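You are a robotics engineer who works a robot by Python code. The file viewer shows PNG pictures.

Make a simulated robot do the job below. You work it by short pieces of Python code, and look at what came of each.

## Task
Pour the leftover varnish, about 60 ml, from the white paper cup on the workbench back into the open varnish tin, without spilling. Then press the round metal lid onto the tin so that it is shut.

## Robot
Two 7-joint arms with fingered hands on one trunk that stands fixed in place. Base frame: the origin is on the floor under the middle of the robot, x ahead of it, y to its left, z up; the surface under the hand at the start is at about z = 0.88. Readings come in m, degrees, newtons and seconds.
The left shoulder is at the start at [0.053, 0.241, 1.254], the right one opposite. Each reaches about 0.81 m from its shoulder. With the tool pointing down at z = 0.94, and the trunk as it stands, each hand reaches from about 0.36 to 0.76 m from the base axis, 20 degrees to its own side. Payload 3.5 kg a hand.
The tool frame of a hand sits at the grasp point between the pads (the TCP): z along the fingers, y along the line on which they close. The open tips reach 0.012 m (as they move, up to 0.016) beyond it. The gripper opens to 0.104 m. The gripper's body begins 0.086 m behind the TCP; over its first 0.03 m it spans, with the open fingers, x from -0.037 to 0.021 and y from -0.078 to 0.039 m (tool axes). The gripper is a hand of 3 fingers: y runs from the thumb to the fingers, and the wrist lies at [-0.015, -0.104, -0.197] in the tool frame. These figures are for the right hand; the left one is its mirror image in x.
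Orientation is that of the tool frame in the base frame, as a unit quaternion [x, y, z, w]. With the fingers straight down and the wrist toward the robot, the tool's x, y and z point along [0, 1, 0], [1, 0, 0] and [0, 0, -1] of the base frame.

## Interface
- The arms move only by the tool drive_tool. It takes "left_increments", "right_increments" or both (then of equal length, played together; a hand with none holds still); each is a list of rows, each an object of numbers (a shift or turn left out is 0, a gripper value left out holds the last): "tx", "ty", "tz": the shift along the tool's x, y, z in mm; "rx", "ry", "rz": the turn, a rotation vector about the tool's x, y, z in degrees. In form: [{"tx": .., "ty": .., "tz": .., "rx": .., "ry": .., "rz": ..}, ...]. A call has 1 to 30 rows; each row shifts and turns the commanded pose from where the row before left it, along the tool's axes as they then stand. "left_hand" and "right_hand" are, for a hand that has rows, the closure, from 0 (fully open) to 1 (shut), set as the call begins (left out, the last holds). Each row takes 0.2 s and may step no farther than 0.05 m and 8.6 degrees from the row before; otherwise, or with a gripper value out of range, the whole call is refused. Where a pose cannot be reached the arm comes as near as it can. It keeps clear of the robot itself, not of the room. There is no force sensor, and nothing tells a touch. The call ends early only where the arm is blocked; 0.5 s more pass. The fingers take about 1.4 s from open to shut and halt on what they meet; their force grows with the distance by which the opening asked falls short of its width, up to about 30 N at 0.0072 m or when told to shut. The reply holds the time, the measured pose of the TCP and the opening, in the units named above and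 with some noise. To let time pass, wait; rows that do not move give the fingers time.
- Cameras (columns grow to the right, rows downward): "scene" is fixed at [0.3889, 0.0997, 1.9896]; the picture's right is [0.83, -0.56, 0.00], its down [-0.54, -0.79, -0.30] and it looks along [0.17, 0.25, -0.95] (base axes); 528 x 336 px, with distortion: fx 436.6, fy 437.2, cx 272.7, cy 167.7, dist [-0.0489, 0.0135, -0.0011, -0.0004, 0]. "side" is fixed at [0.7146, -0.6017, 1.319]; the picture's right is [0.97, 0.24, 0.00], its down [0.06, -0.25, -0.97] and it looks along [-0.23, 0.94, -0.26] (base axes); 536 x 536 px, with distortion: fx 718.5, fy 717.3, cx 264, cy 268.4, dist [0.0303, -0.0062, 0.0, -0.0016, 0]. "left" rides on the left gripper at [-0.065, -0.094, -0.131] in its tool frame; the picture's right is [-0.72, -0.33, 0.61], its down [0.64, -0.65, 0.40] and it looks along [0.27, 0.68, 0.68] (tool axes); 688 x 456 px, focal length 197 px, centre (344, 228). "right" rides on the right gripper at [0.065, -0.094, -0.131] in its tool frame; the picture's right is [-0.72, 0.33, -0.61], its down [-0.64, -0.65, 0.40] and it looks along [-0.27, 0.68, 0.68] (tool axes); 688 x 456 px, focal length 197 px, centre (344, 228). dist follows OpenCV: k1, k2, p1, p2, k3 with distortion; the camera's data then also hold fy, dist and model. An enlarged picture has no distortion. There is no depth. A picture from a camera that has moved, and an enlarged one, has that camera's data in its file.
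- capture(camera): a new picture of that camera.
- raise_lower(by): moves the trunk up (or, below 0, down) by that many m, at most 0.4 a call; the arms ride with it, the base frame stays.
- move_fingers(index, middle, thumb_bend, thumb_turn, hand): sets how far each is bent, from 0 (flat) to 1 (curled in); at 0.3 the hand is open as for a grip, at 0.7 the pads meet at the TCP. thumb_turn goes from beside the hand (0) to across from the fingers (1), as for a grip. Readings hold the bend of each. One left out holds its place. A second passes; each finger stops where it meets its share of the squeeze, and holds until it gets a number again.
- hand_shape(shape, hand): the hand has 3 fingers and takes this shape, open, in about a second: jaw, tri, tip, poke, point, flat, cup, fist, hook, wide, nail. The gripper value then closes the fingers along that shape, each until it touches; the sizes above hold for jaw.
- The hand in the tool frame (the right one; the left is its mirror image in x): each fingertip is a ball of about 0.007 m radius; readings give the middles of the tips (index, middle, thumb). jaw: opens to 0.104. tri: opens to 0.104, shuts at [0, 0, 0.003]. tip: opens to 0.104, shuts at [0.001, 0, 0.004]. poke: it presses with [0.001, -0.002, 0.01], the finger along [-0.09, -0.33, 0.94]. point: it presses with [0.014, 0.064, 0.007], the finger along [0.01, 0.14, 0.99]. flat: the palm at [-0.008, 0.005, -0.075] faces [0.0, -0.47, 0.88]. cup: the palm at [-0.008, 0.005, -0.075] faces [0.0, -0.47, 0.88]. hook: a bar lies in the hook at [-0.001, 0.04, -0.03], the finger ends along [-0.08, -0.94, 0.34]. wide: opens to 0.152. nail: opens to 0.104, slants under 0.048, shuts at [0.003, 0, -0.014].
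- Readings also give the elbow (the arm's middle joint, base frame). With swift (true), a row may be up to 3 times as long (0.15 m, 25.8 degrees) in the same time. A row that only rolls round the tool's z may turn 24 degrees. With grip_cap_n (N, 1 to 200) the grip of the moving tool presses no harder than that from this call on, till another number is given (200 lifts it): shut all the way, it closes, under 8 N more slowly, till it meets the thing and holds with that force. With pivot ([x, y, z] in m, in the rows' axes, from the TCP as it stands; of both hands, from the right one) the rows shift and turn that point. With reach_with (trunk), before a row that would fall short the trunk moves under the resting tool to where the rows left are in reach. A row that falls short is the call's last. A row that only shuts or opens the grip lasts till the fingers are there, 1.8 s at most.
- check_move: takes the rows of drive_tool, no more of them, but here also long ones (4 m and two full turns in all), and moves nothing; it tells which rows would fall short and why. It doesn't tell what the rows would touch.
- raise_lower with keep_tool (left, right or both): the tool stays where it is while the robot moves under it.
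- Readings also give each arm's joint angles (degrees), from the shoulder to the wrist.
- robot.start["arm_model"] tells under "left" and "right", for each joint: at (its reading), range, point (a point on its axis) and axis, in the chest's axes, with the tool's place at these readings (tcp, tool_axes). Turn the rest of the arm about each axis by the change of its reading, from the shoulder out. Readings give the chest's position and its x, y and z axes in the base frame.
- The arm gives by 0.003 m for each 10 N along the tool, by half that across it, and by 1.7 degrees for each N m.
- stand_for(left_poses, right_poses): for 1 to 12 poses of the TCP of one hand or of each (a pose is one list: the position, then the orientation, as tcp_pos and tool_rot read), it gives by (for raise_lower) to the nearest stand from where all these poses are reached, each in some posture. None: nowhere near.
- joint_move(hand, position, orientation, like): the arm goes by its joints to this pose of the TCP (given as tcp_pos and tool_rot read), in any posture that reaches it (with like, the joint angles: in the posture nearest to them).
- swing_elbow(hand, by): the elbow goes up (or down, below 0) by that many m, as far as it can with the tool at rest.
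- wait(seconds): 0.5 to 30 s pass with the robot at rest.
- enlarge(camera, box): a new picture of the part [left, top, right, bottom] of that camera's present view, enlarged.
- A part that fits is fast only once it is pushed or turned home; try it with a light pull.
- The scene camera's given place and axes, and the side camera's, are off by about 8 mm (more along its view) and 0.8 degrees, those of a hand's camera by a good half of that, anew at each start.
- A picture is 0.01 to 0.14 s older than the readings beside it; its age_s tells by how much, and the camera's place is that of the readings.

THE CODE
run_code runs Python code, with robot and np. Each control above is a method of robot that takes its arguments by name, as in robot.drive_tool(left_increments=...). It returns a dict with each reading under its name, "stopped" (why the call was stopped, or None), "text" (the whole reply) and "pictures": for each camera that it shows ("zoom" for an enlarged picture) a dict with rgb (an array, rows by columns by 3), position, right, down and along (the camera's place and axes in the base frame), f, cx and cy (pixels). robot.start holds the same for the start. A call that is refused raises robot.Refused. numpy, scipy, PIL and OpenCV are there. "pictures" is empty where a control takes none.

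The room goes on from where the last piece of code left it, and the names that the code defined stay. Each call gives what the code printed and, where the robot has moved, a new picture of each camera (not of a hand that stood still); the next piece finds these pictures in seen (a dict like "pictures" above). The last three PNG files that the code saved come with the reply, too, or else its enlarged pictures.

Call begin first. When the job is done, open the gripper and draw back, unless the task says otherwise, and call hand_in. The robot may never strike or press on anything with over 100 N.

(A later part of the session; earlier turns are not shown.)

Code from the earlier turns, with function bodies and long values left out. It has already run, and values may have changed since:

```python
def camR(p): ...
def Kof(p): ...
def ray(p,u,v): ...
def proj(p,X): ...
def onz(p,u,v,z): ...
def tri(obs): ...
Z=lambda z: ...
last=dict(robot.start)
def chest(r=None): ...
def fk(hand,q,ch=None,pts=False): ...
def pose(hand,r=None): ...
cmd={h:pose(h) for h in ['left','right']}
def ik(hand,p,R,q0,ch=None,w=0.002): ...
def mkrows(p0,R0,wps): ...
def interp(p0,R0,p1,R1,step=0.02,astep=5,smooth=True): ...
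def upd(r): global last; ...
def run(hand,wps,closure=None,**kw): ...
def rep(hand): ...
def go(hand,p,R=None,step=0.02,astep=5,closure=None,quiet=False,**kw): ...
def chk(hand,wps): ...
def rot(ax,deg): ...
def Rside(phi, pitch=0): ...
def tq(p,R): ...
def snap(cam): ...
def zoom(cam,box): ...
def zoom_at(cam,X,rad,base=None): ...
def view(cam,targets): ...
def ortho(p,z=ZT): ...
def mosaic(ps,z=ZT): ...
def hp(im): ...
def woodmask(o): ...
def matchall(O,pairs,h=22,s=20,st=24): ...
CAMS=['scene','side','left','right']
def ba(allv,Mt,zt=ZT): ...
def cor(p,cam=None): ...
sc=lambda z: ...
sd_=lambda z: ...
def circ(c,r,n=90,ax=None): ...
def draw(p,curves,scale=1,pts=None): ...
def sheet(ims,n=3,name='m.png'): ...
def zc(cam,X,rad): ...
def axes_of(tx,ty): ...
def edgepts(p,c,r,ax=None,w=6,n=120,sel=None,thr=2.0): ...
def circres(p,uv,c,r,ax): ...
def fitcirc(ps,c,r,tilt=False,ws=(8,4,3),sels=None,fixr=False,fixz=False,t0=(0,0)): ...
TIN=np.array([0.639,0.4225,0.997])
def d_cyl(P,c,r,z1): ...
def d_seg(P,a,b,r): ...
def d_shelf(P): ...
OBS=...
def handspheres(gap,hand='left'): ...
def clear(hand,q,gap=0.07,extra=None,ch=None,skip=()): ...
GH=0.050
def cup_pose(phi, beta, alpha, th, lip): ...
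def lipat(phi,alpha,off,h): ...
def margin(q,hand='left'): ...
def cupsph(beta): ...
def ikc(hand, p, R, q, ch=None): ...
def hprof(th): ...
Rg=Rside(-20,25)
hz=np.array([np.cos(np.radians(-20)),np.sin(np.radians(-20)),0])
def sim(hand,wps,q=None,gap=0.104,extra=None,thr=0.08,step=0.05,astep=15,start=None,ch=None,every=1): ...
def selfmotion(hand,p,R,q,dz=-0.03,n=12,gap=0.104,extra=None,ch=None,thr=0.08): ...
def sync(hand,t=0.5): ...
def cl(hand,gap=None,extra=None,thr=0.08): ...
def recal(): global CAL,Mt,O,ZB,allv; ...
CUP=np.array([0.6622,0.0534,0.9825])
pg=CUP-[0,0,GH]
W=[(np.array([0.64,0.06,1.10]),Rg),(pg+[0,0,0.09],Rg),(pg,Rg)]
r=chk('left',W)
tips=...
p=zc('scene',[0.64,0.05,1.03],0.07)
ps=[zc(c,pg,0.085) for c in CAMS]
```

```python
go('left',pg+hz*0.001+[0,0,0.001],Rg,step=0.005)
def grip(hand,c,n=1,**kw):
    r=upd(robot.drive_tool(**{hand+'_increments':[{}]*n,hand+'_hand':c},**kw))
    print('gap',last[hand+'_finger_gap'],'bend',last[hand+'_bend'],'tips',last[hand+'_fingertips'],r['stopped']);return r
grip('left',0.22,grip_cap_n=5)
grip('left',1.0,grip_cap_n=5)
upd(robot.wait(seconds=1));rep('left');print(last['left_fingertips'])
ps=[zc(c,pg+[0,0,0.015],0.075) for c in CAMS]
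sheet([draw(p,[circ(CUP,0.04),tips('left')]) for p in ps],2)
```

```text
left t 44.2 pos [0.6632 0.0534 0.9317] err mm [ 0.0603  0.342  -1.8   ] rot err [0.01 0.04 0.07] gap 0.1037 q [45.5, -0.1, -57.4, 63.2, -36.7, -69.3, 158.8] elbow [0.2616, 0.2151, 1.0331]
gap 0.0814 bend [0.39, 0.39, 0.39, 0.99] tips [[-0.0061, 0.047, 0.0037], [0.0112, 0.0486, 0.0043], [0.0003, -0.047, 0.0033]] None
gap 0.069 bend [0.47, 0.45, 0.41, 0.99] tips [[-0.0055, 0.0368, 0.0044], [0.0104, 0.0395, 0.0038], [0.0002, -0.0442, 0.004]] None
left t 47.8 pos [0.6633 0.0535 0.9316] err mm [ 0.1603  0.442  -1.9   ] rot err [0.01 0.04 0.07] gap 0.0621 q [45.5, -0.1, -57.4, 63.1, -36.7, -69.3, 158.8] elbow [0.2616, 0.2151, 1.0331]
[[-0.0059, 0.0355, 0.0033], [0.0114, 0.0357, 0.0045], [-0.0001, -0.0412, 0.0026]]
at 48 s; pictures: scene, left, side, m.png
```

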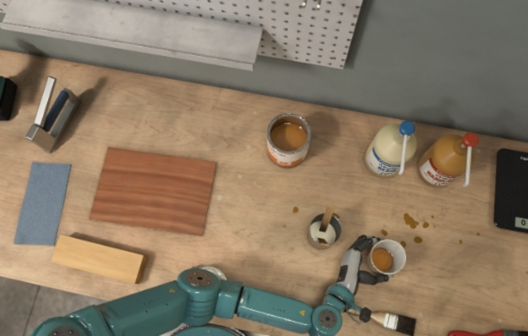

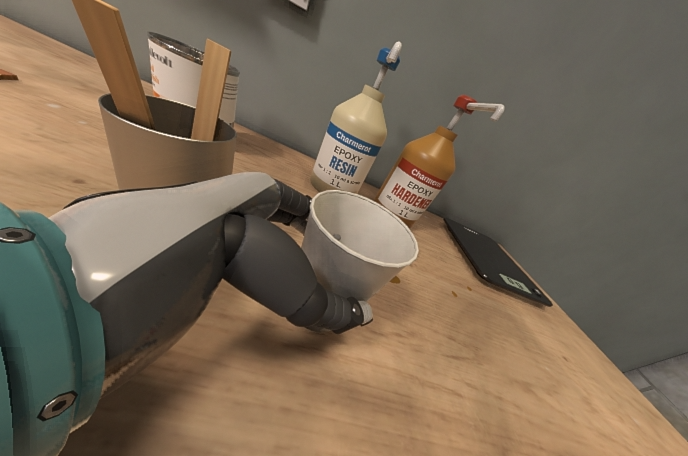

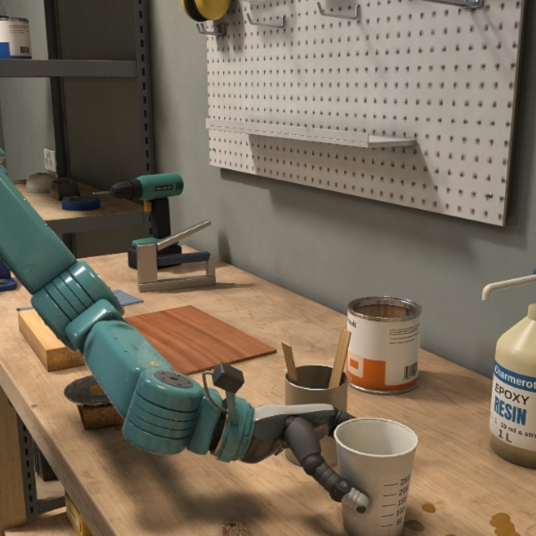

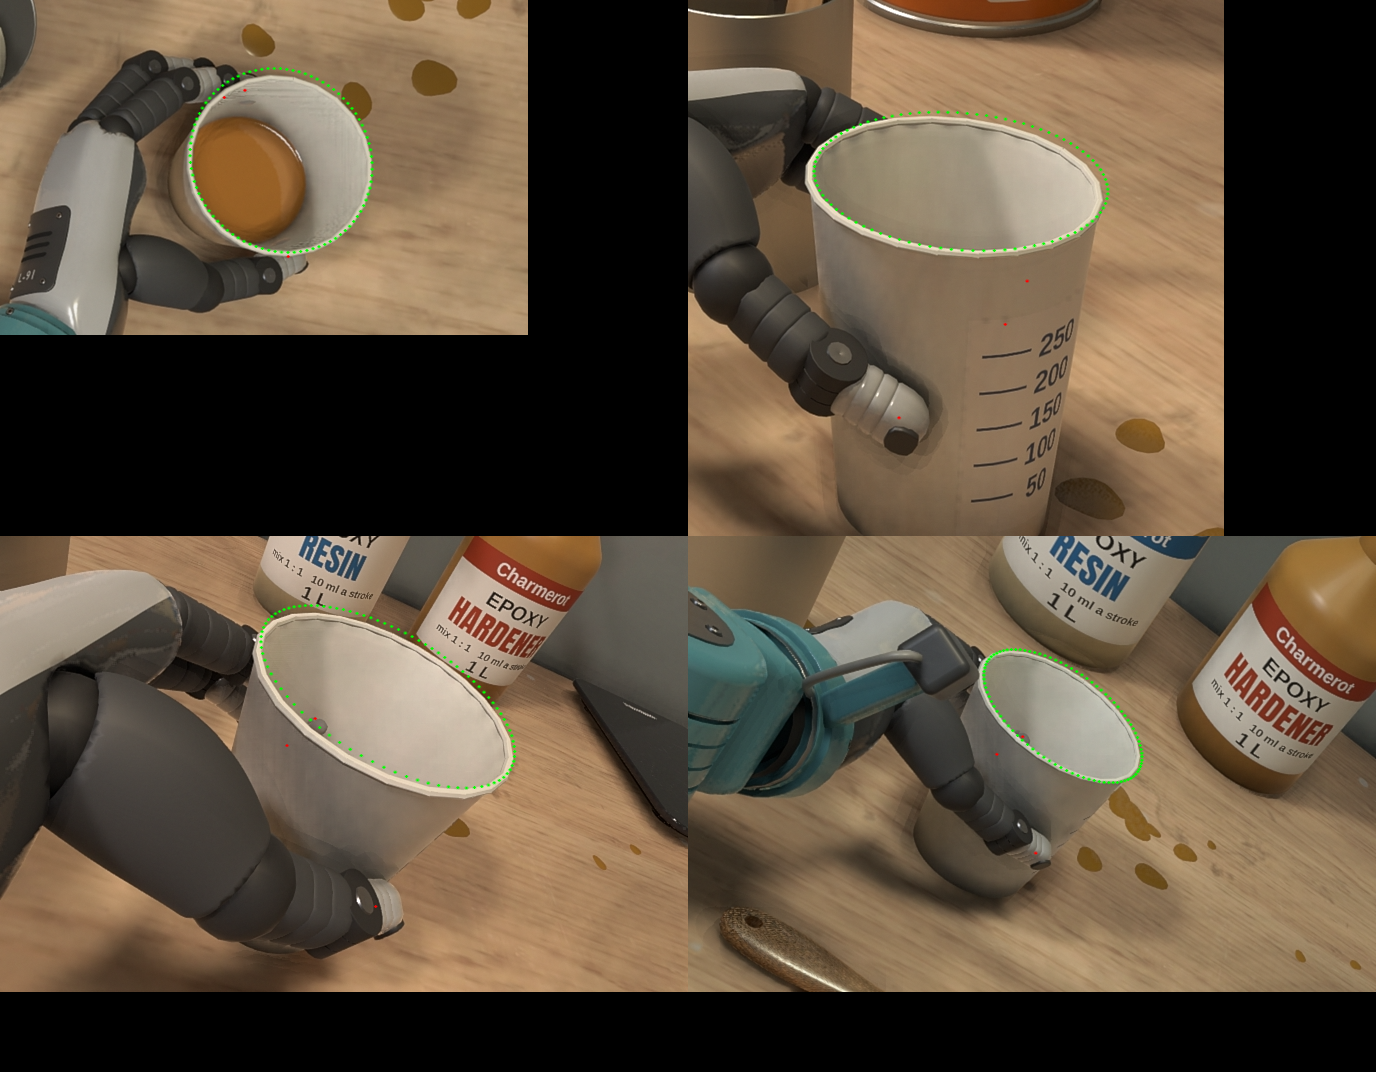

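```python
upd(robot.wait(seconds=1));print(last['left_finger_gap'],last['left_fingertips'])
go('left',cmd['left'][0]+[0,0,0.02],step=0.004);upd(robot.wait(seconds=1));rep('left');print(last['left_fingertips'])
def cupfit(guess=None,cams=('scene','side','left','right'),show=True,ws=(14,6,3)):
    p,R=pose('left')
    c=p+R@cupT;n=R@cupN
    ps=[zc(k,c,0.06) for k in cams]
    rv=np.cross([0,0,1],n);rv=rv/max(np.linalg.norm(rv),1e-9)*np.arccos(np.clip(n[2],-1,1))
    x=fitcirc(ps,c,0.04,tilt=True,ws=ws,t0=rv[:2])
    n2=axes_of(*x[4:])[:,2]
    print('in tool',R.T@(x[:3]-p),R.T@n2,'change',(R.T@(x[:3]-p)-cupT)*1000,np.degrees(np.arccos(np.clip(n@n2,-1,1))).round(1))
    if show:sheet([draw(k,[circ(x[:3],x[3],ax=axes_of(*x[4:])),tips('left')]) for k in ps],2)
    return R.T@(x[:3]-p),R.T@n2
cupT=Rg.T@(CUP+[-0.0012,-0.002,0]-np.array([0.6633,0.0535,0.9316]));cupN=Rg.T@np.array([0,0,1.])
a,b=cupfit()
```

```text
0.0602 [[-0.0069, 0.0354, 0.0047], [0.0105, 0.0356, 0.0043], [0.0001, -0.0401, 0.0027]]
left t 50.7 pos [0.6613 0.0525 0.9536] err mm [-1.8397 -0.558   0.1   ] rot err [-0.05  0.05  0.16] gap 0.0587 q [45.7, 0.7, -56.1, 67.8, -35.4, -71.9, 155.1] elbow [0.2629, 0.219, 1.0347]
left t 51.7 pos [0.6614 0.0525 0.9535] err mm [-1.7397 -0.558   0.    ] rot err [0.01 0.04 0.07] gap 0.0587 q [45.7, 0.7, -56.2, 67.8, -35.4, -71.9, 155.1] elbow [0.2629, 0.219, 1.0347]
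[[-0.0062, 0.0344, 0.004], [0.0105, 0.0356, 0.0043], [0.0002, -0.0388, 0.0038]]
c [0.658  0.0525 1.0025] r 0.0389 tilt [-1.3  -2.27] n [89, 73, 81, 111] med mm 0.24
in tool [-0.0431 -0.0011 -0.0236] [-0.886   0.0077 -0.4635] change [ 2.4174  1.6133 -0.7957] 2.7
at 52 s; pictures: scene, left, side, m.png
```

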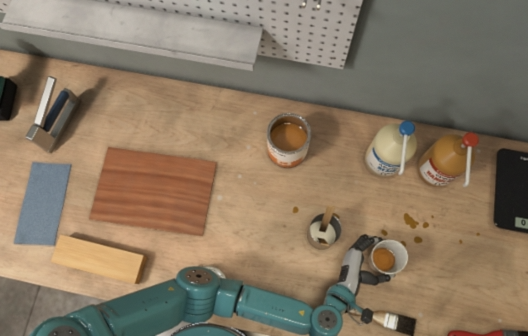

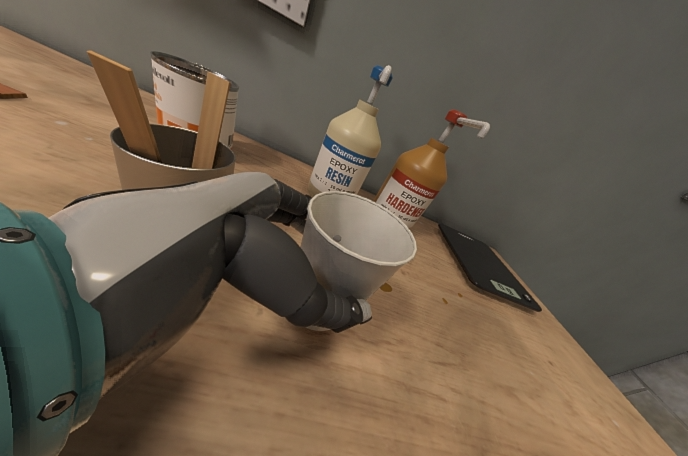

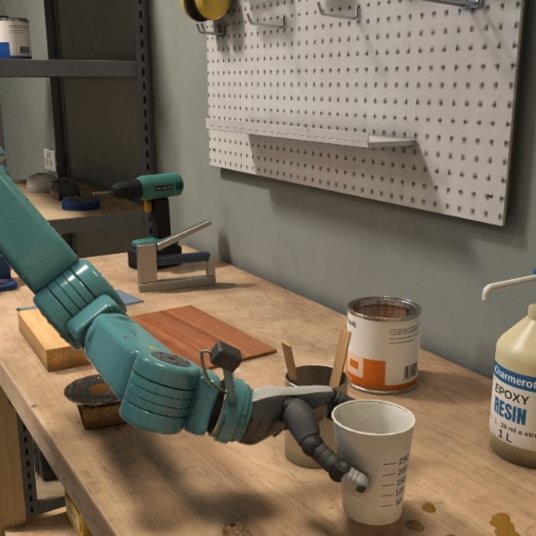

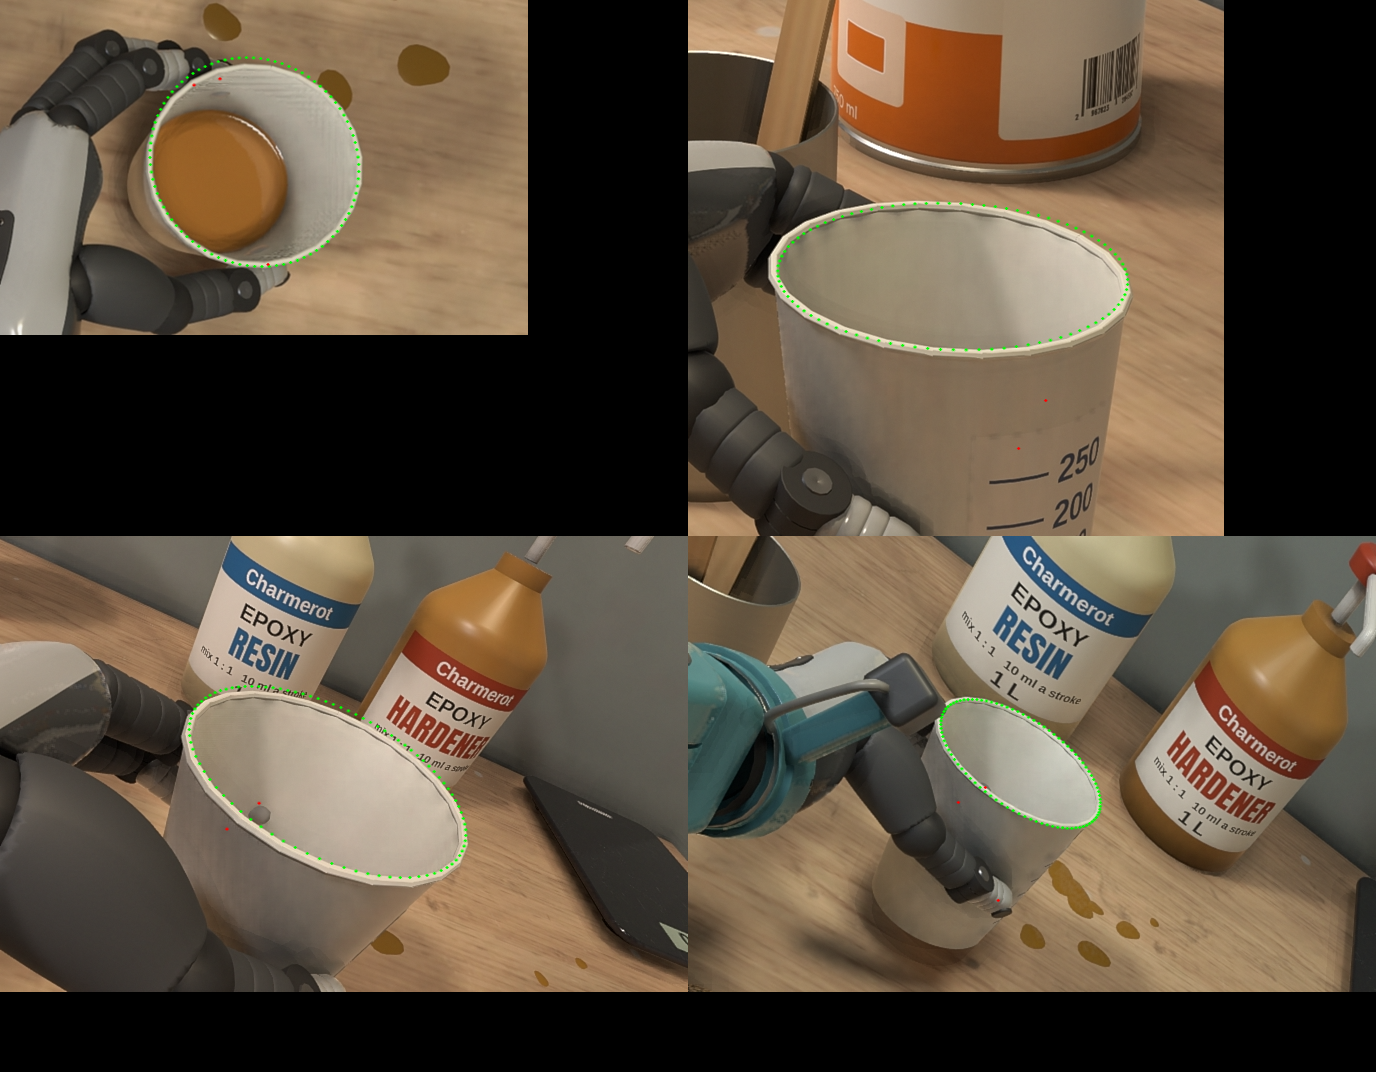

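```python
for i in range(3):
    upd(robot.wait(seconds=1.5));print(last['left_finger_gap'],last['left_bend'])
cupT,cupN=a,b
a,b=cupfit(show=False,ws=(6,3))
tinz=[zc('scene',TIN,0.06),zc('side',TIN,0.06)]
sheet([draw(p,[circ(TIN,0.053),circ(TIN,0.045)],2) for p in tinz],2)
```

```text
0.0583 [0.49, 0.49, 0.46, 1.0]
0.0581 [0.49, 0.49, 0.46, 0.99]
0.0579 [0.49, 0.49, 0.46, 1.0]
c [0.6587 0.0523 1.0022] r 0.0394 tilt [-0.51 -1.19] n [87, 82, 81, 97] med mm 0.24
in tool [-0.043  -0.0011 -0.0229] [-0.8962  0.0012 -0.4436] change [0.0807 0.0188 0.7441] 1.3
at 56 s; pictures: scene, side
```

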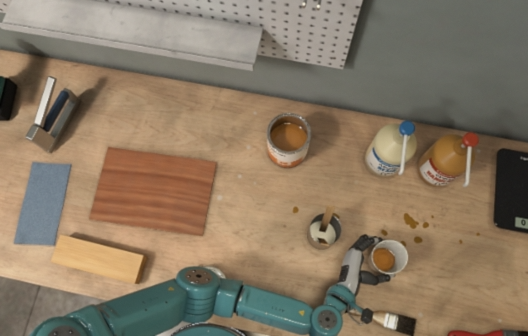

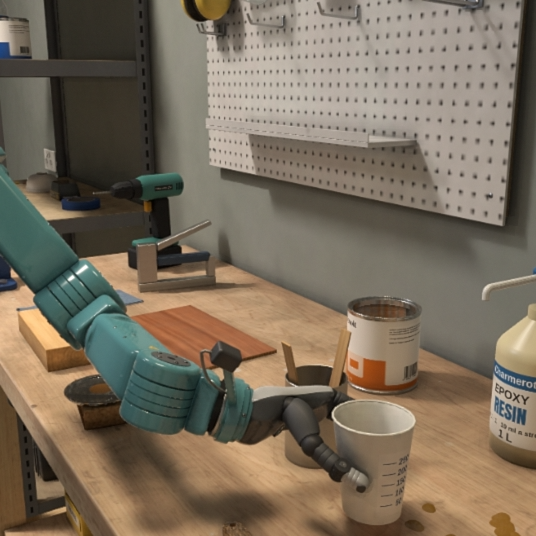

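```python
go('left',cmd['left'][0]-[0,0,0.018],step=0.005)
upd(robot.drive_tool(left_increments=[{}]*3,grip_cap_n=3));print(last['left_finger_gap'],last['left_bend'])
for i in range(4):
    upd(robot.wait(seconds=1.5));print(last['left_finger_gap'],last['left_bend'],last['left_fingertips'])
a,b=cupfit(ws=(8,3))
```

```text
left t 57.6 pos [0.6623 0.0522 0.9348] err mm [-0.8397 -0.858  -0.7   ] rot err [0.01 0.04 0.07] gap 0.0579 q [45.9, 0.4, -58.2, 64.2, -35.8, -70.4, 158.7] elbow [0.2577, 0.2159, 1.037]
0.0582 [0.49, 0.49, 0.46, 1.0]
0.0582 [0.49, 0.49, 0.46, 1.0] [[-0.0062, 0.0344, 0.004], [0.0111, 0.0334, 0.0037], [-0.0001, -0.0394, 0.0026]]
0.0582 [0.49, 0.49, 0.46, 1.0] [[-0.0062, 0.0344, 0.004], [0.0111, 0.0334, 0.0037], [-0.0001, -0.0394, 0.0026]]
0.0582 [0.49, 0.49, 0.46, 1.0] [[-0.0062, 0.0344, 0.004], [0.0111, 0.0334, 0.0037], [-0.0001, -0.0394, 0.0026]]
0.0582 [0.49, 0.49, 0.46, 1.0] [[-0.0062, 0.0344, 0.004], [0.0111, 0.0334, 0.0037], [-0.0001, -0.0394, 0.0026]]
c [0.6585 0.0514 0.9849] r 0.0395 tilt [-1.28 -1.96] n [78, 106, 103, 91] med mm 0.26
in tool [-0.0436 -0.0019 -0.0242] [-0.8885  0.0092 -0.4589] change [-0.5004 -0.7272 -0.6175] 0.3
at 64 s; pictures: scene, left, side, m.png
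```

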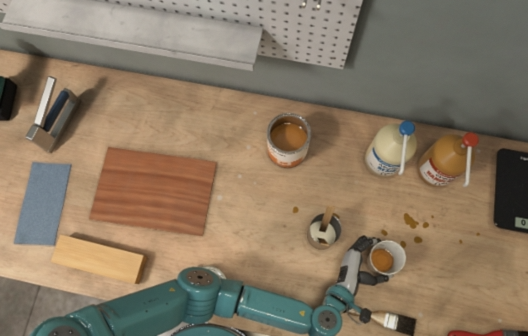

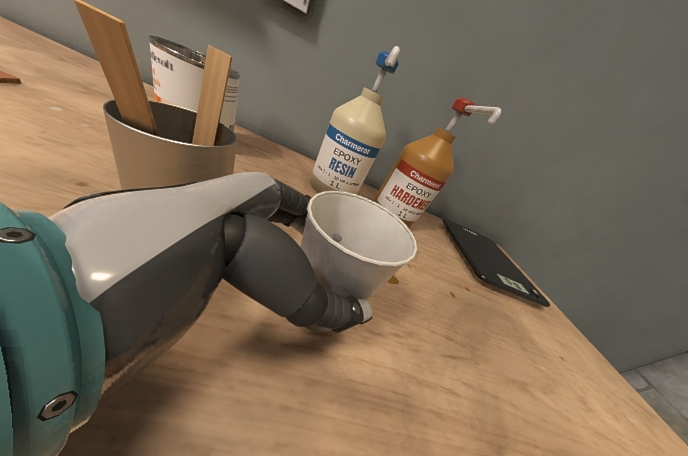

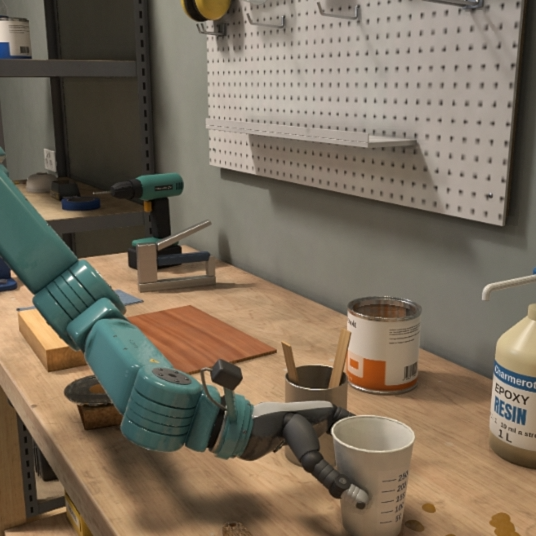

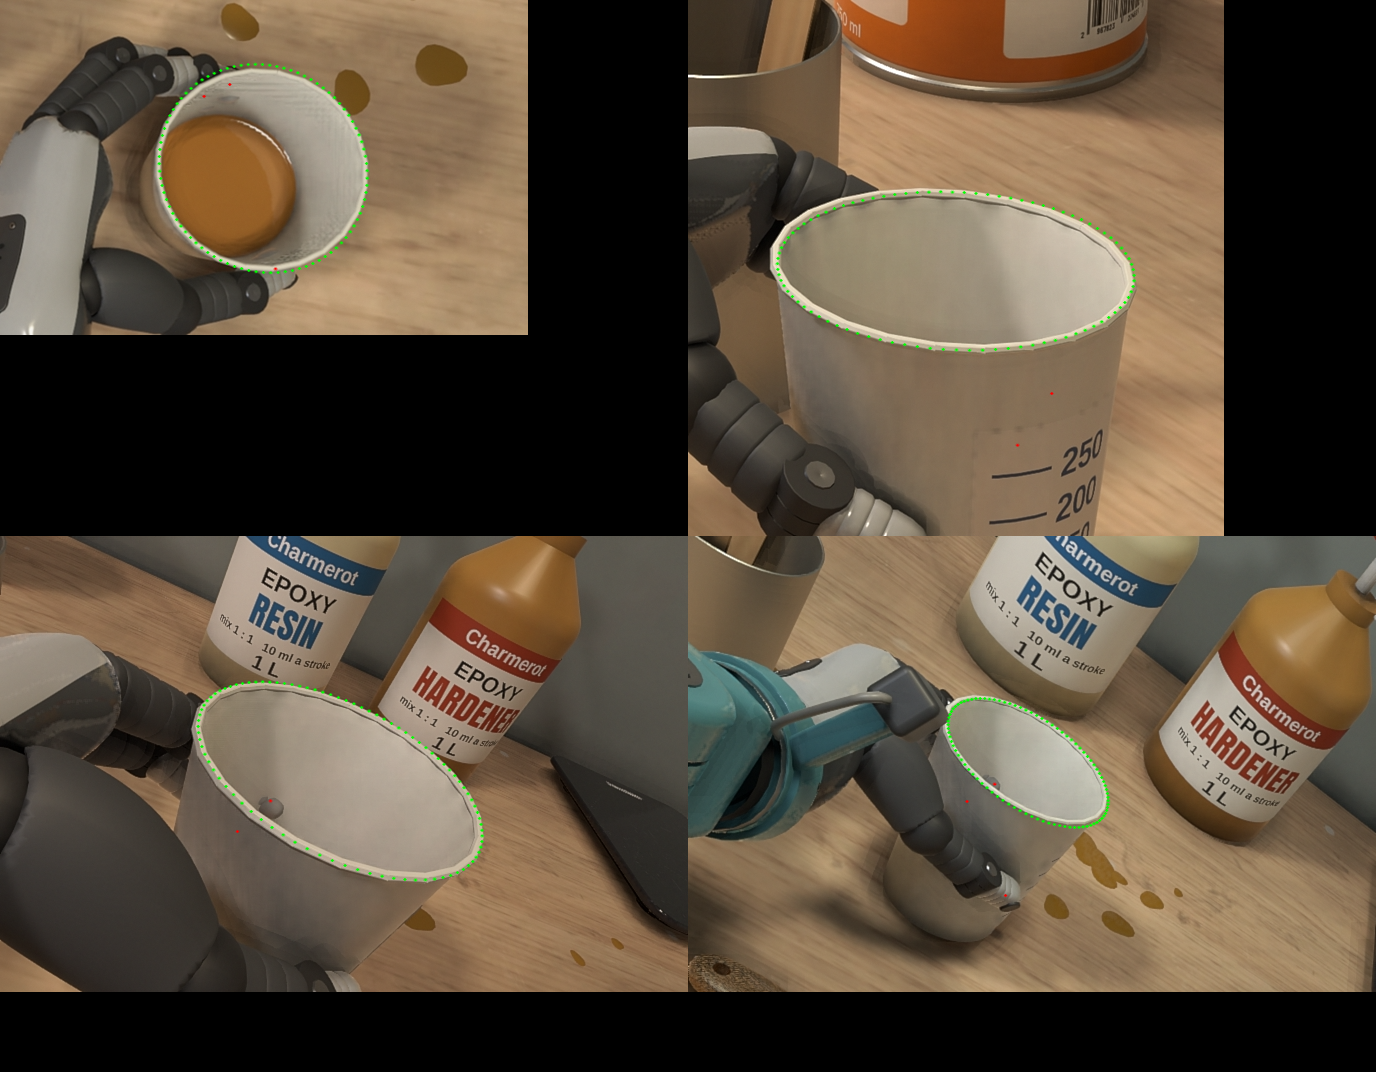

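```python
cupT=np.array([-0.0433,-0.0015,-0.0238]);cupN=np.array([-0.889,0.006,-0.458]);cupN/=np.linalg.norm(cupN)
def Cframe():
    e3=cupN;e2=np.array([0,1.,0]);e2-=e3*(e2@e3);e2/=np.linalg.norm(e2);return np.c_[np.cross(e2,e3),e2,e3]
def pour_pose(psi,th,lip):
    C=Cframe();Rw=rot('z',psi-90)@rot('x',-th);R=Rw@C.T
    return np.array(lip)-R@(cupT+0.0385*C[:,1]),R
def cupS():
    C=Cframe();L=[]
    for hh in np.linspace(0,0.101,6):
        rr=0.029+0.011*hh/0.101
        for t in np.linspace(0,2*np.pi,16,endpoint=False):L.append(list(cupT+C@np.array([rr*np.cos(t),rr*np.sin(t),hh-0.101]))+[0.001])
    return np.array(L)
g=np.mgrid[-0.04:0.04:0.001,-0.04:0.04:0.001,0.004:0.101:0.001].reshape(3,-1).T;g=g[np.hypot(g[:,0],g[:,1])<0.028+0.011*g[:,2]/0.101]
for th in range(50,90,5):
    t=np.radians(th);print(th,int(((g[:,2]-0.101)*np.cos(t)-(g[:,1]-0.039)*np.sin(t)<0).sum()/1000),end=' ml; ')
print()
to=fitcirc(tinz,TIN,0.0535,ws=(5,3))
sheet([draw(p,[circ(to[:3],to[3])]) for p in tinz],2)
PSI=92;dP=np.array([np.cos(np.radians(PSI)),np.sin(np.radians(PSI)),0])
L=np.vstack([handspheres(0.058),cupS()])
for th in (0,20,40,50,60,65,70,80,90,100,110,120,130):
    for h in np.arange(0.005,0.2,0.001):
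        p,R=pour_pose(PSI,th,TIN+dP*-0.008+[0,0,h])
        if (OBS['tin'](p+L[:,:3]@R.T)-L[:,3]).min()>0.010:break
    print(th,round(h,3),end='; ')
```

```text
50 165 ml; 55 136 ml; 60 104 ml; 65 73 ml; 70 46 ml; 75 23 ml; 80 6 ml; 85 0 ml; 
c [0.6376 0.421  0.9979] r 0.0532 tilt [0. 0.] n [111, 93] med mm 0.18
0 0.113; 20 0.104; 40 0.067; 50 0.064; 60 0.06; 65 0.057; 70 0.054; 80 0.047; 90 0.041; 100 0.037; 110 0.032; 120 0.027; 130 0.022;
at 64 s; pictures: m.png
```

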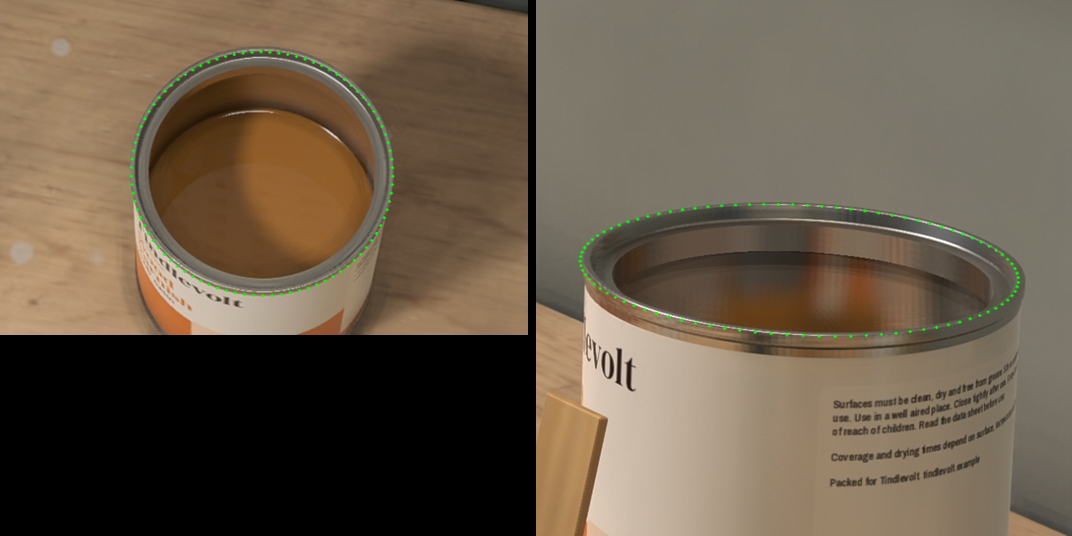

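```python
TIN=np.array([0.638,0.4215,0.998])
def hprof(th): return np.interp(th,[0,20,40,55,65,80,90,110,130],[0.16,0.125,0.085,0.066,0.056,0.046,0.040,0.031,0.025])
def oprof(th): return np.interp(th,[0,40,60,90,130],[-0.03,-0.018,-0.012,-0.010,-0.004])
PP=lambda th:pour_pose(PSI,th,TIN+dP*oprof(th)+[0,0,hprof(th)])
Rup=lambda phi:pour_pose(phi+90,0,[0,0,0])[1]
Wc=[(np.array([0.655,0.055,1.05]),Rup(-20)),(np.array([0.65,0.07,1.125]),Rup(-20)),(np.array([0.635,0.2,1.13]),Rup(-12)),(PP(0)[0]+[0,0,0.015],PP(0)[1])]
print(PP(0)[0])
Wp=[PP(t) for t in (20,40,55,70,85,100,115,128)]
q=sim('left',Wc+Wp,gap=0.058,extra=cupS(),thr=0.06,astep=20,step=0.06)
r=chk('left',Wc+Wp)
```

```text
[0.6417 0.3549 1.1086]
[0.659 0.054 0.993] [ 46.   1. -52.  76. -33. -77. 146.] e 0.0 elb [0.26 0.22 1.04] {'table': 0.058, 'can': 0.037, 'sticks': 0.028}
[0.655 0.055 1.05 ] [ 48.   0. -48.  84. -31. -83. 136.] e 0.0 elb [0.27 0.22 1.05] {'sticks': 0.046}
[0.653 0.062 1.088] [ 50.   0. -44.  88. -30. -86. 130.] e 0.0 elb [0.28 0.22 1.05] {}
[0.65  0.07  1.125] [ 52.  -0. -41.  92. -28. -90. 125.] e 0.0 elb [0.29 0.22 1.06] {}
[0.645 0.113 1.127] [ 49.   3. -37.  97. -29. -91. 122.] e 0.0 elb [0.28 0.24 1.05] {}
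[0.64  0.157 1.128] [ 46.   5. -33. 102. -29. -91. 118.] e 0.0 elb [0.27 0.25 1.04] {'sticks': 0.048}
[0.635 0.2   1.13 ] [ 43.   8. -27. 105. -29. -90. 115.] e 0.0 elb [0.26 0.27 1.03] {'sticks': 0.035}
[0.637 0.252 1.128] [ 42.   9. -22. 105. -30. -89. 114.] e 0.0 elb [0.25 0.28 1.03] {'sticks': 0.036, 'lid': 0.058}
[0.639 0.303 1.126] [ 41.  11. -16. 104. -31. -87. 112.] e 0.0 elb [0.25 0.29 1.03] {'lid': 0.057}
[0.642 0.355 1.124] [ 41.  12. -10. 101. -32. -84. 112.] e 0.0 elb [0.25 0.3  1.03] {'lid': 0.058}
[0.642 0.346 1.089] [ 39.   7.  -1. 101. -22. -85. 116.] e 0.0 elb [0.24 0.28 1.02] {'tin': 0.035, 'lid': 0.05}
[0.642 0.344 1.069] [ 39.   4.   9. 100.  -9. -86. 120.] e 0.0 elb [0.25 0.27 1.02] {'tin': 0.029, 'lid': 0.05}
[0.642 0.347 1.066] [ 41.   4.  16.  98.   2. -89. 123.] e 0.0 elb [0.25 0.27 1.03] {'tin': 0.015, 'lid': 0.054}
[0.642 0.351 1.068] [ 43.   4.  23.  95.  13. -91. 127.] e 0.0 elb [0.26 0.27 1.03] {'tin': 0.011}
[0.642 0.359 1.073] [ 44.   6.  29.  91.  24. -93. 131.] e 0.0 elb [0.26 0.28 1.04] {'tin': 0.011, 'shelf': 0.049}
[0.641 0.371 1.078] [ 46.   8.  34.  85.  35. -94. 136.] e 0.0 elb [0.26 0.3  1.04] {'tin': 0.01, 'shelf': 0.05}
[0.641 0.386 1.082] [ 47.  10.  39.  78.  45. -94. 140.] e 0.0 elb [0.26 0.31 1.05] {'tin': 0.011}
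[0.64  0.401 1.083] [ 47.  13.  43.  71.  55. -93. 143.] e 0.0 elb [0.26 0.33 1.05] {'tin': 0.014}
every row is in reach
left fingertips at the last pose, as now bent (base frame): [[0.647, 0.383, 1.053], [0.64, 0.37, 1.062], [0.642, 0.423, 1.114]]
at 64 s; pictures: scene, side
```

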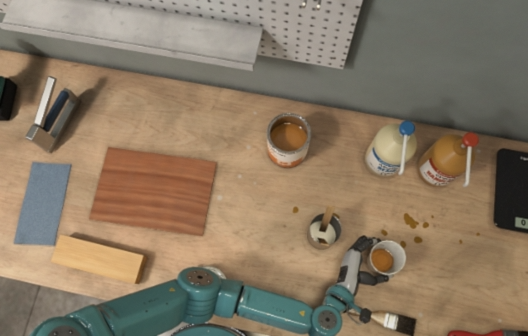

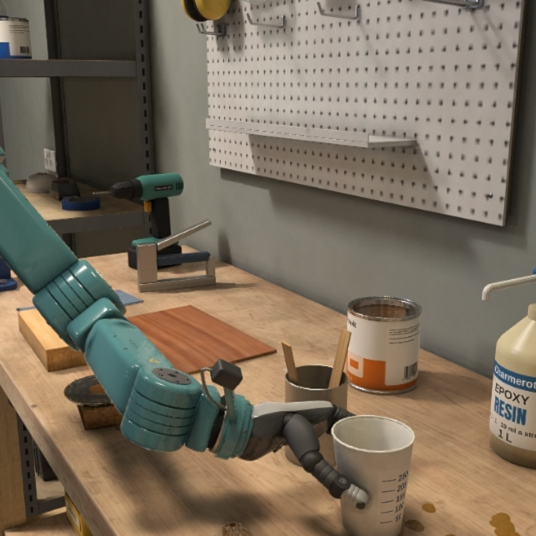

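```python
before=dict(scene=zc('scene',[0.63,0.38,0.89],0.14),side=zc('side',[0.63,0.40,0.93],0.12),tin=tinz[0])
cup_back=(cmd['left'][0].copy(),cmd['left'][1].copy())
go('left',*Wc[0],step=0.012,astep=2);a,b=cupfit(show=False,ws=(8,3))
if np.linalg.norm(a-cupT)<0.004:
    for w in Wc[1:]:
        go('left',*w,step=0.015,astep=3);cl('left',extra=cupS(),thr=0.06)
    upd(robot.wait(seconds=0.5))
    a,b=cupfit(cams=('scene','side','left'),ws=(8,3))
```

```text
left t 67.8 pos [0.6545 0.055  1.0491] err mm [-0.5  0.  -0.9] rot err [-0.11 -0.42 -0.2 ] gap 0.0582 q [50.5, 2.8, -52.6, 83.8, -27.4, -84.6, 140.0] elbow [0.279, 0.2293, 1.0514]
c [0.6511 0.0522 1.0999] r 0.0394 tilt [-0.75  1.03] n [73, 111, 88, 78] med mm 0.25
in tool [-0.0443 -0.0035 -0.0249] [-0.8976  0.0251 -0.44  ] change [-1.0424 -1.986  -1.1313] 1.6
left t 69.9 pos [0.6488 0.0706 1.1247] err mm [-1.2  0.6 -0.3] rot err [-0.07 -0.37 -0.02] gap 0.0582 q [55.5, 4.1, -48.1, 92.2, -22.6, -92.1, 131.0] elbow [0.3, 0.2438, 1.0758]
{}
left t 72.9 pos [0.6337 0.199  1.1284] err mm [-1.3 -1.  -1.6] rot err [ 0.16 -0.17 -0.32] gap 0.0582 q [50.8, 19.2, -41.0, 105.3, -18.3, -95.9, 129.1] elbow [0.277, 0.3227, 1.0682]
{'sticks': 0.033}
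left t 76.6 pos [0.6408 0.3548 1.1222] err mm [-0.8539 -0.0832 -1.4179] rot err [-0.1  -0.1   0.03] gap 0.0582 q [47.7, 30.1, -30.7, 100.9, -16.6, -92.6, 131.0] elbow [0.2516, 0.3822, 1.0733]
{}
c [0.6395 0.3522 1.1722] r 0.0394 tilt [-1.34 -0.25] n [90, 108, 108] med mm 0.17
in tool [-0.0438 -0.0024 -0.0238] [-0.8886  0.0259 -0.458 ] change [-0.513  -0.8633 -0.0497] 1.1
at 77 s; pictures: scene, left, side, m.png
```

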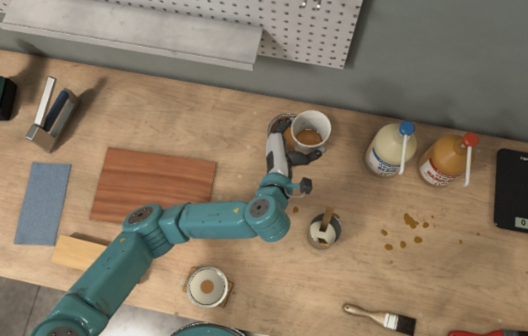

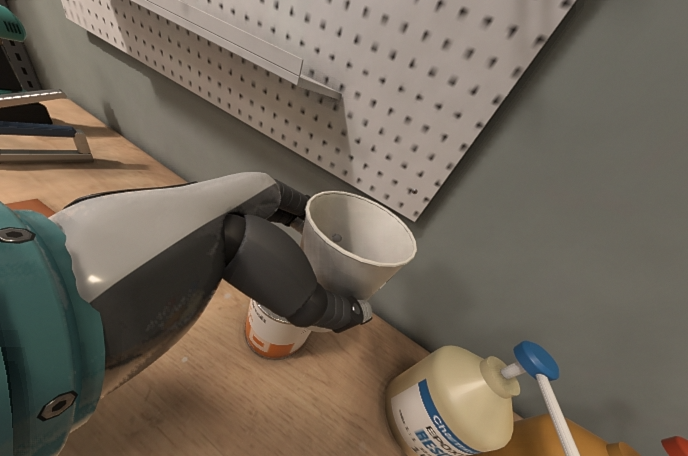

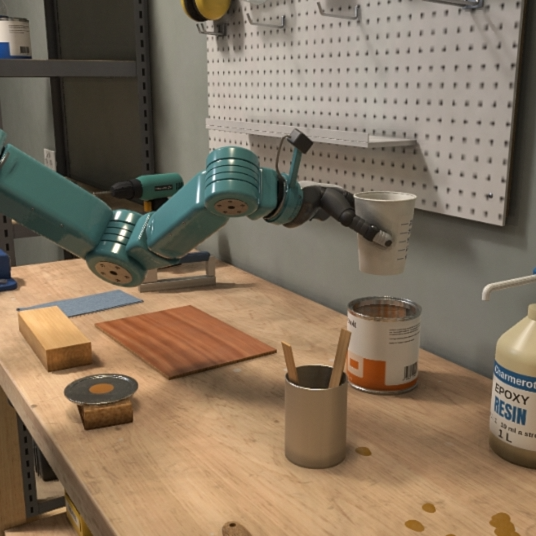

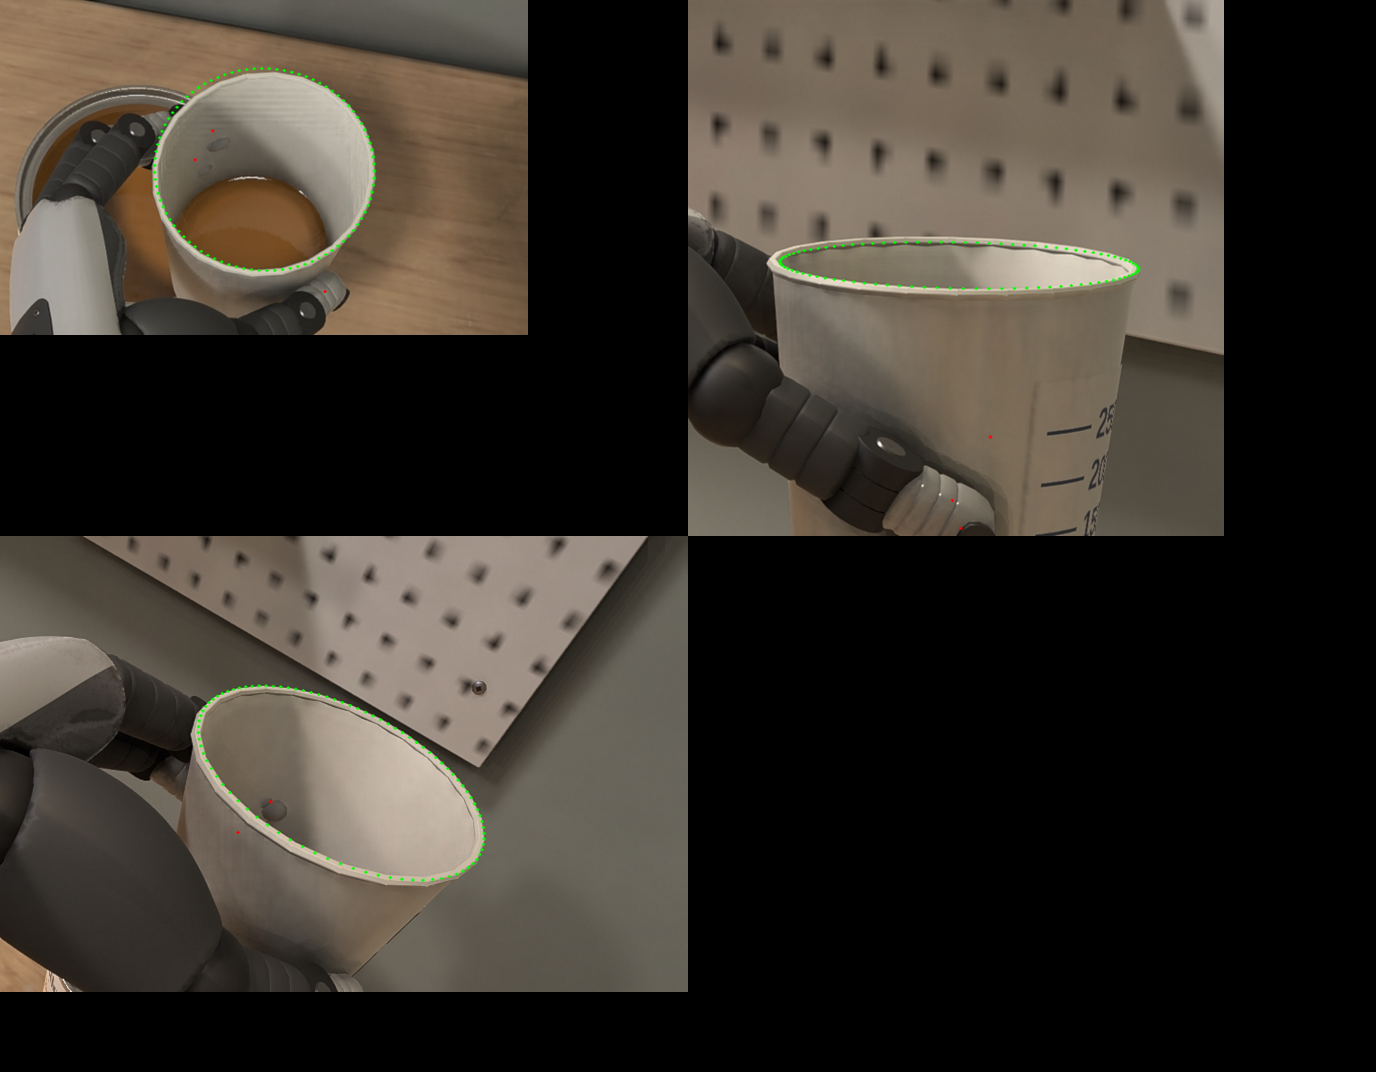

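```python
cupT=np.array([-0.0437,-0.002,-0.024]);cupN=np.array([-0.890,0.015,-0.455]);cupN/=np.linalg.norm(cupN)
go('left',*PP(0),step=0.008)
run('left',[PP(t) for t in np.linspace(0,52,27)[1:]]);upd(robot.wait(seconds=1));rep('left');cl('left',extra=cupS())
a,b=cupfit(cams=('scene','left'),show=False,ws=(8,3))
def lipnow():
    p,R=pose('left');return p+R@(cupT+0.0385*Cframe()[:,1])
def pourview(r=0.09):
    l=lipnow();print('lip rel tin',l-TIN);line=np.linspace(l,[l[0],l[1],TIN[2]],8)
    ps=[zc(c,(l+TIN)/2,r) for c in CAMS];sheet([draw(p,[circ(TIN,0.045,30),line]) for p in ps],2)
pourview()
```

```text
left t 78.0 pos [0.6427 0.3557 1.1084] err mm [ 0.929  -0.1391  0.1992] rot err [-0.14 -0.34 -0.09] gap 0.0582 q [46.6, 30.8, -32.0, 100.0, -17.2, -90.8, 133.3] elbow [0.2484, 0.383, 1.0721]
left t 84.5 pos [0.6426 0.3452 1.0629] err mm [ 0.4835 -0.7439 -2.4139] rot err [-0.21 -0.28  0.03] gap 0.0581 q [38.3, 24.2, -5.1, 98.7, 15.7, -84.4, 144.7] elbow [0.2255, 0.364, 1.0396]
{'sticks': 0.068, 'tin': 0.016}
c [0.6389 0.3833 1.0959] r 0.0397 tilt [-52.79  -1.3 ] n [99, 106] med mm 0.22
in tool [-0.0439 -0.0019 -0.0249] [-0.8953  0.0252 -0.4448] change [-0.1833  0.0544 -0.9111] 0.9
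lip rel tin [ 0.0009 -0.0151  0.0671]
at 85 s; pictures: scene, left, side, m.png
```

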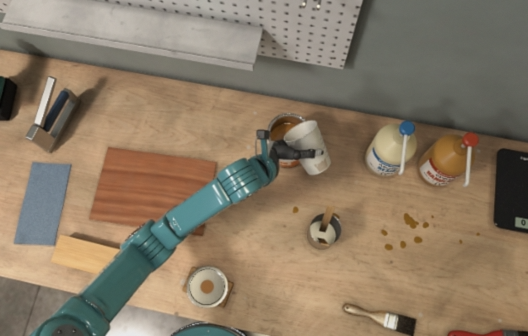

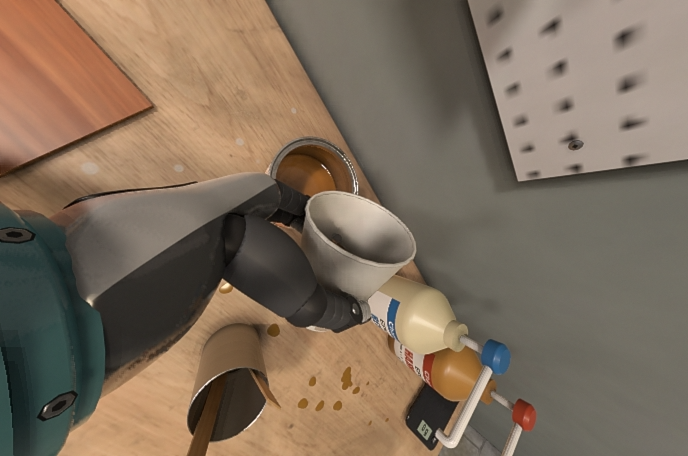

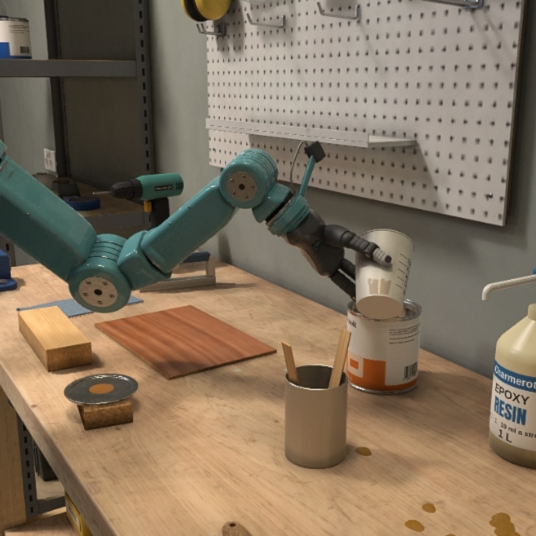

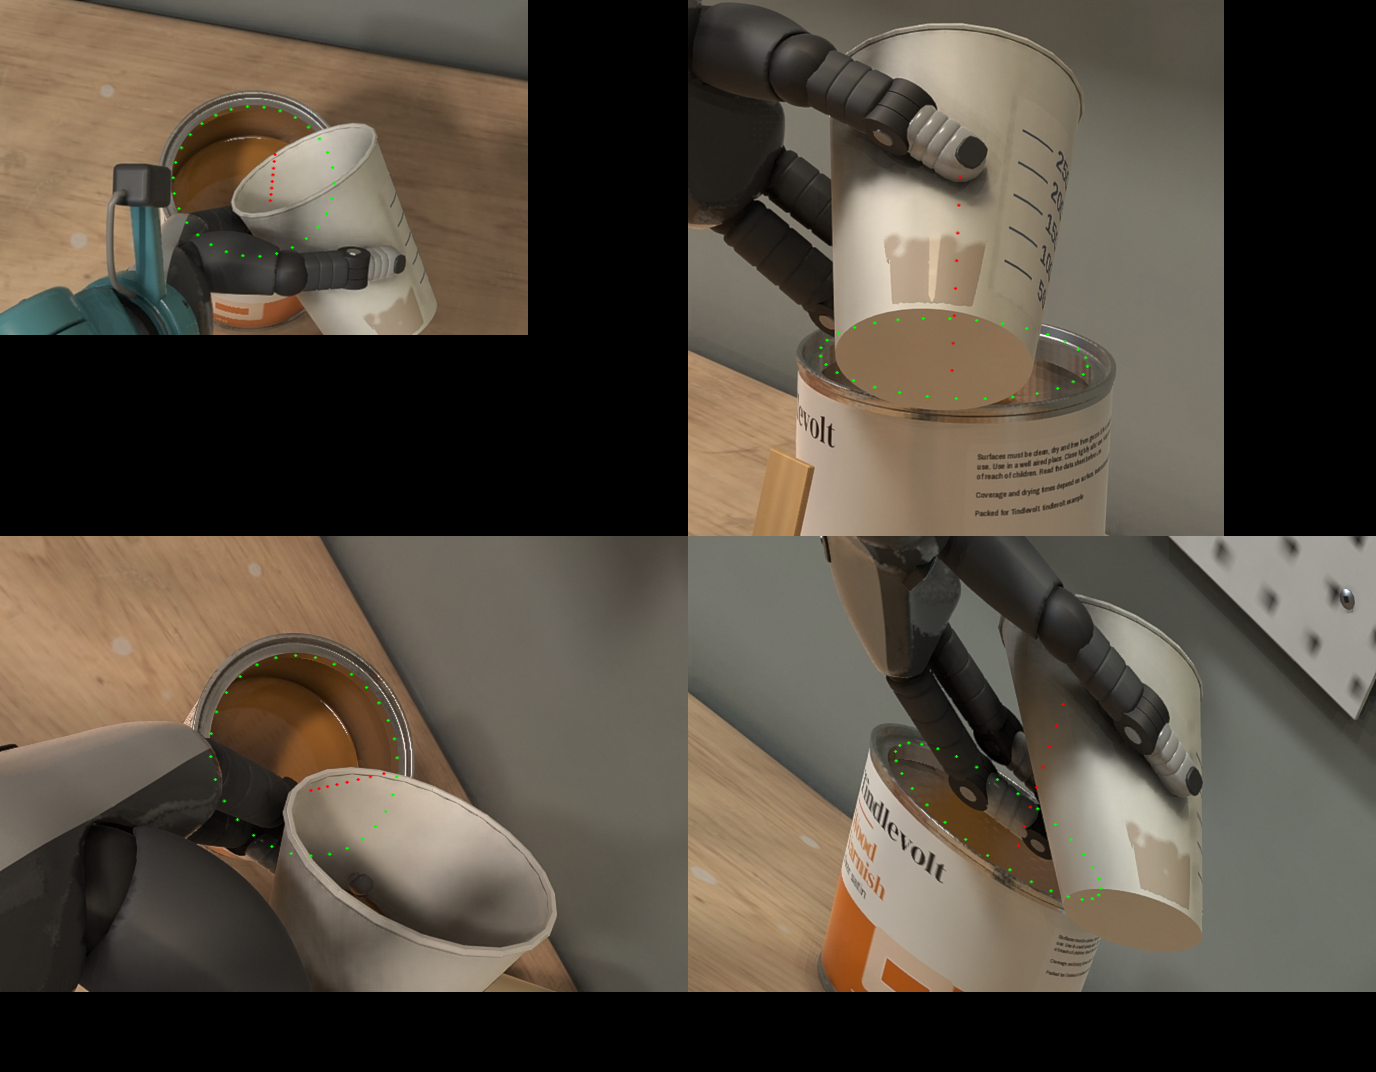

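```python
run('left',[PP(t) for t in np.linspace(52,97,31)[1:]]);rep('left');cl('left',extra=cupS())
pourview(0.08)
```

```text
left t 90.9 pos [0.6422 0.3683 1.0749] err mm [ 0.8385  0.7364 -1.505 ] rot err [-0.05  0.12  0.02] gap 0.058 q [39.0, 19.8, 18.4, 86.5, 47.0, -84.0, 146.3] elbow [0.2276, 0.3493, 1.0394]
{'tin': 0.008, 'shelf': 0.049}
lip rel tin [ 0.001  -0.0082  0.0353]
at 91 s; pictures: scene, left, side, m.png
```

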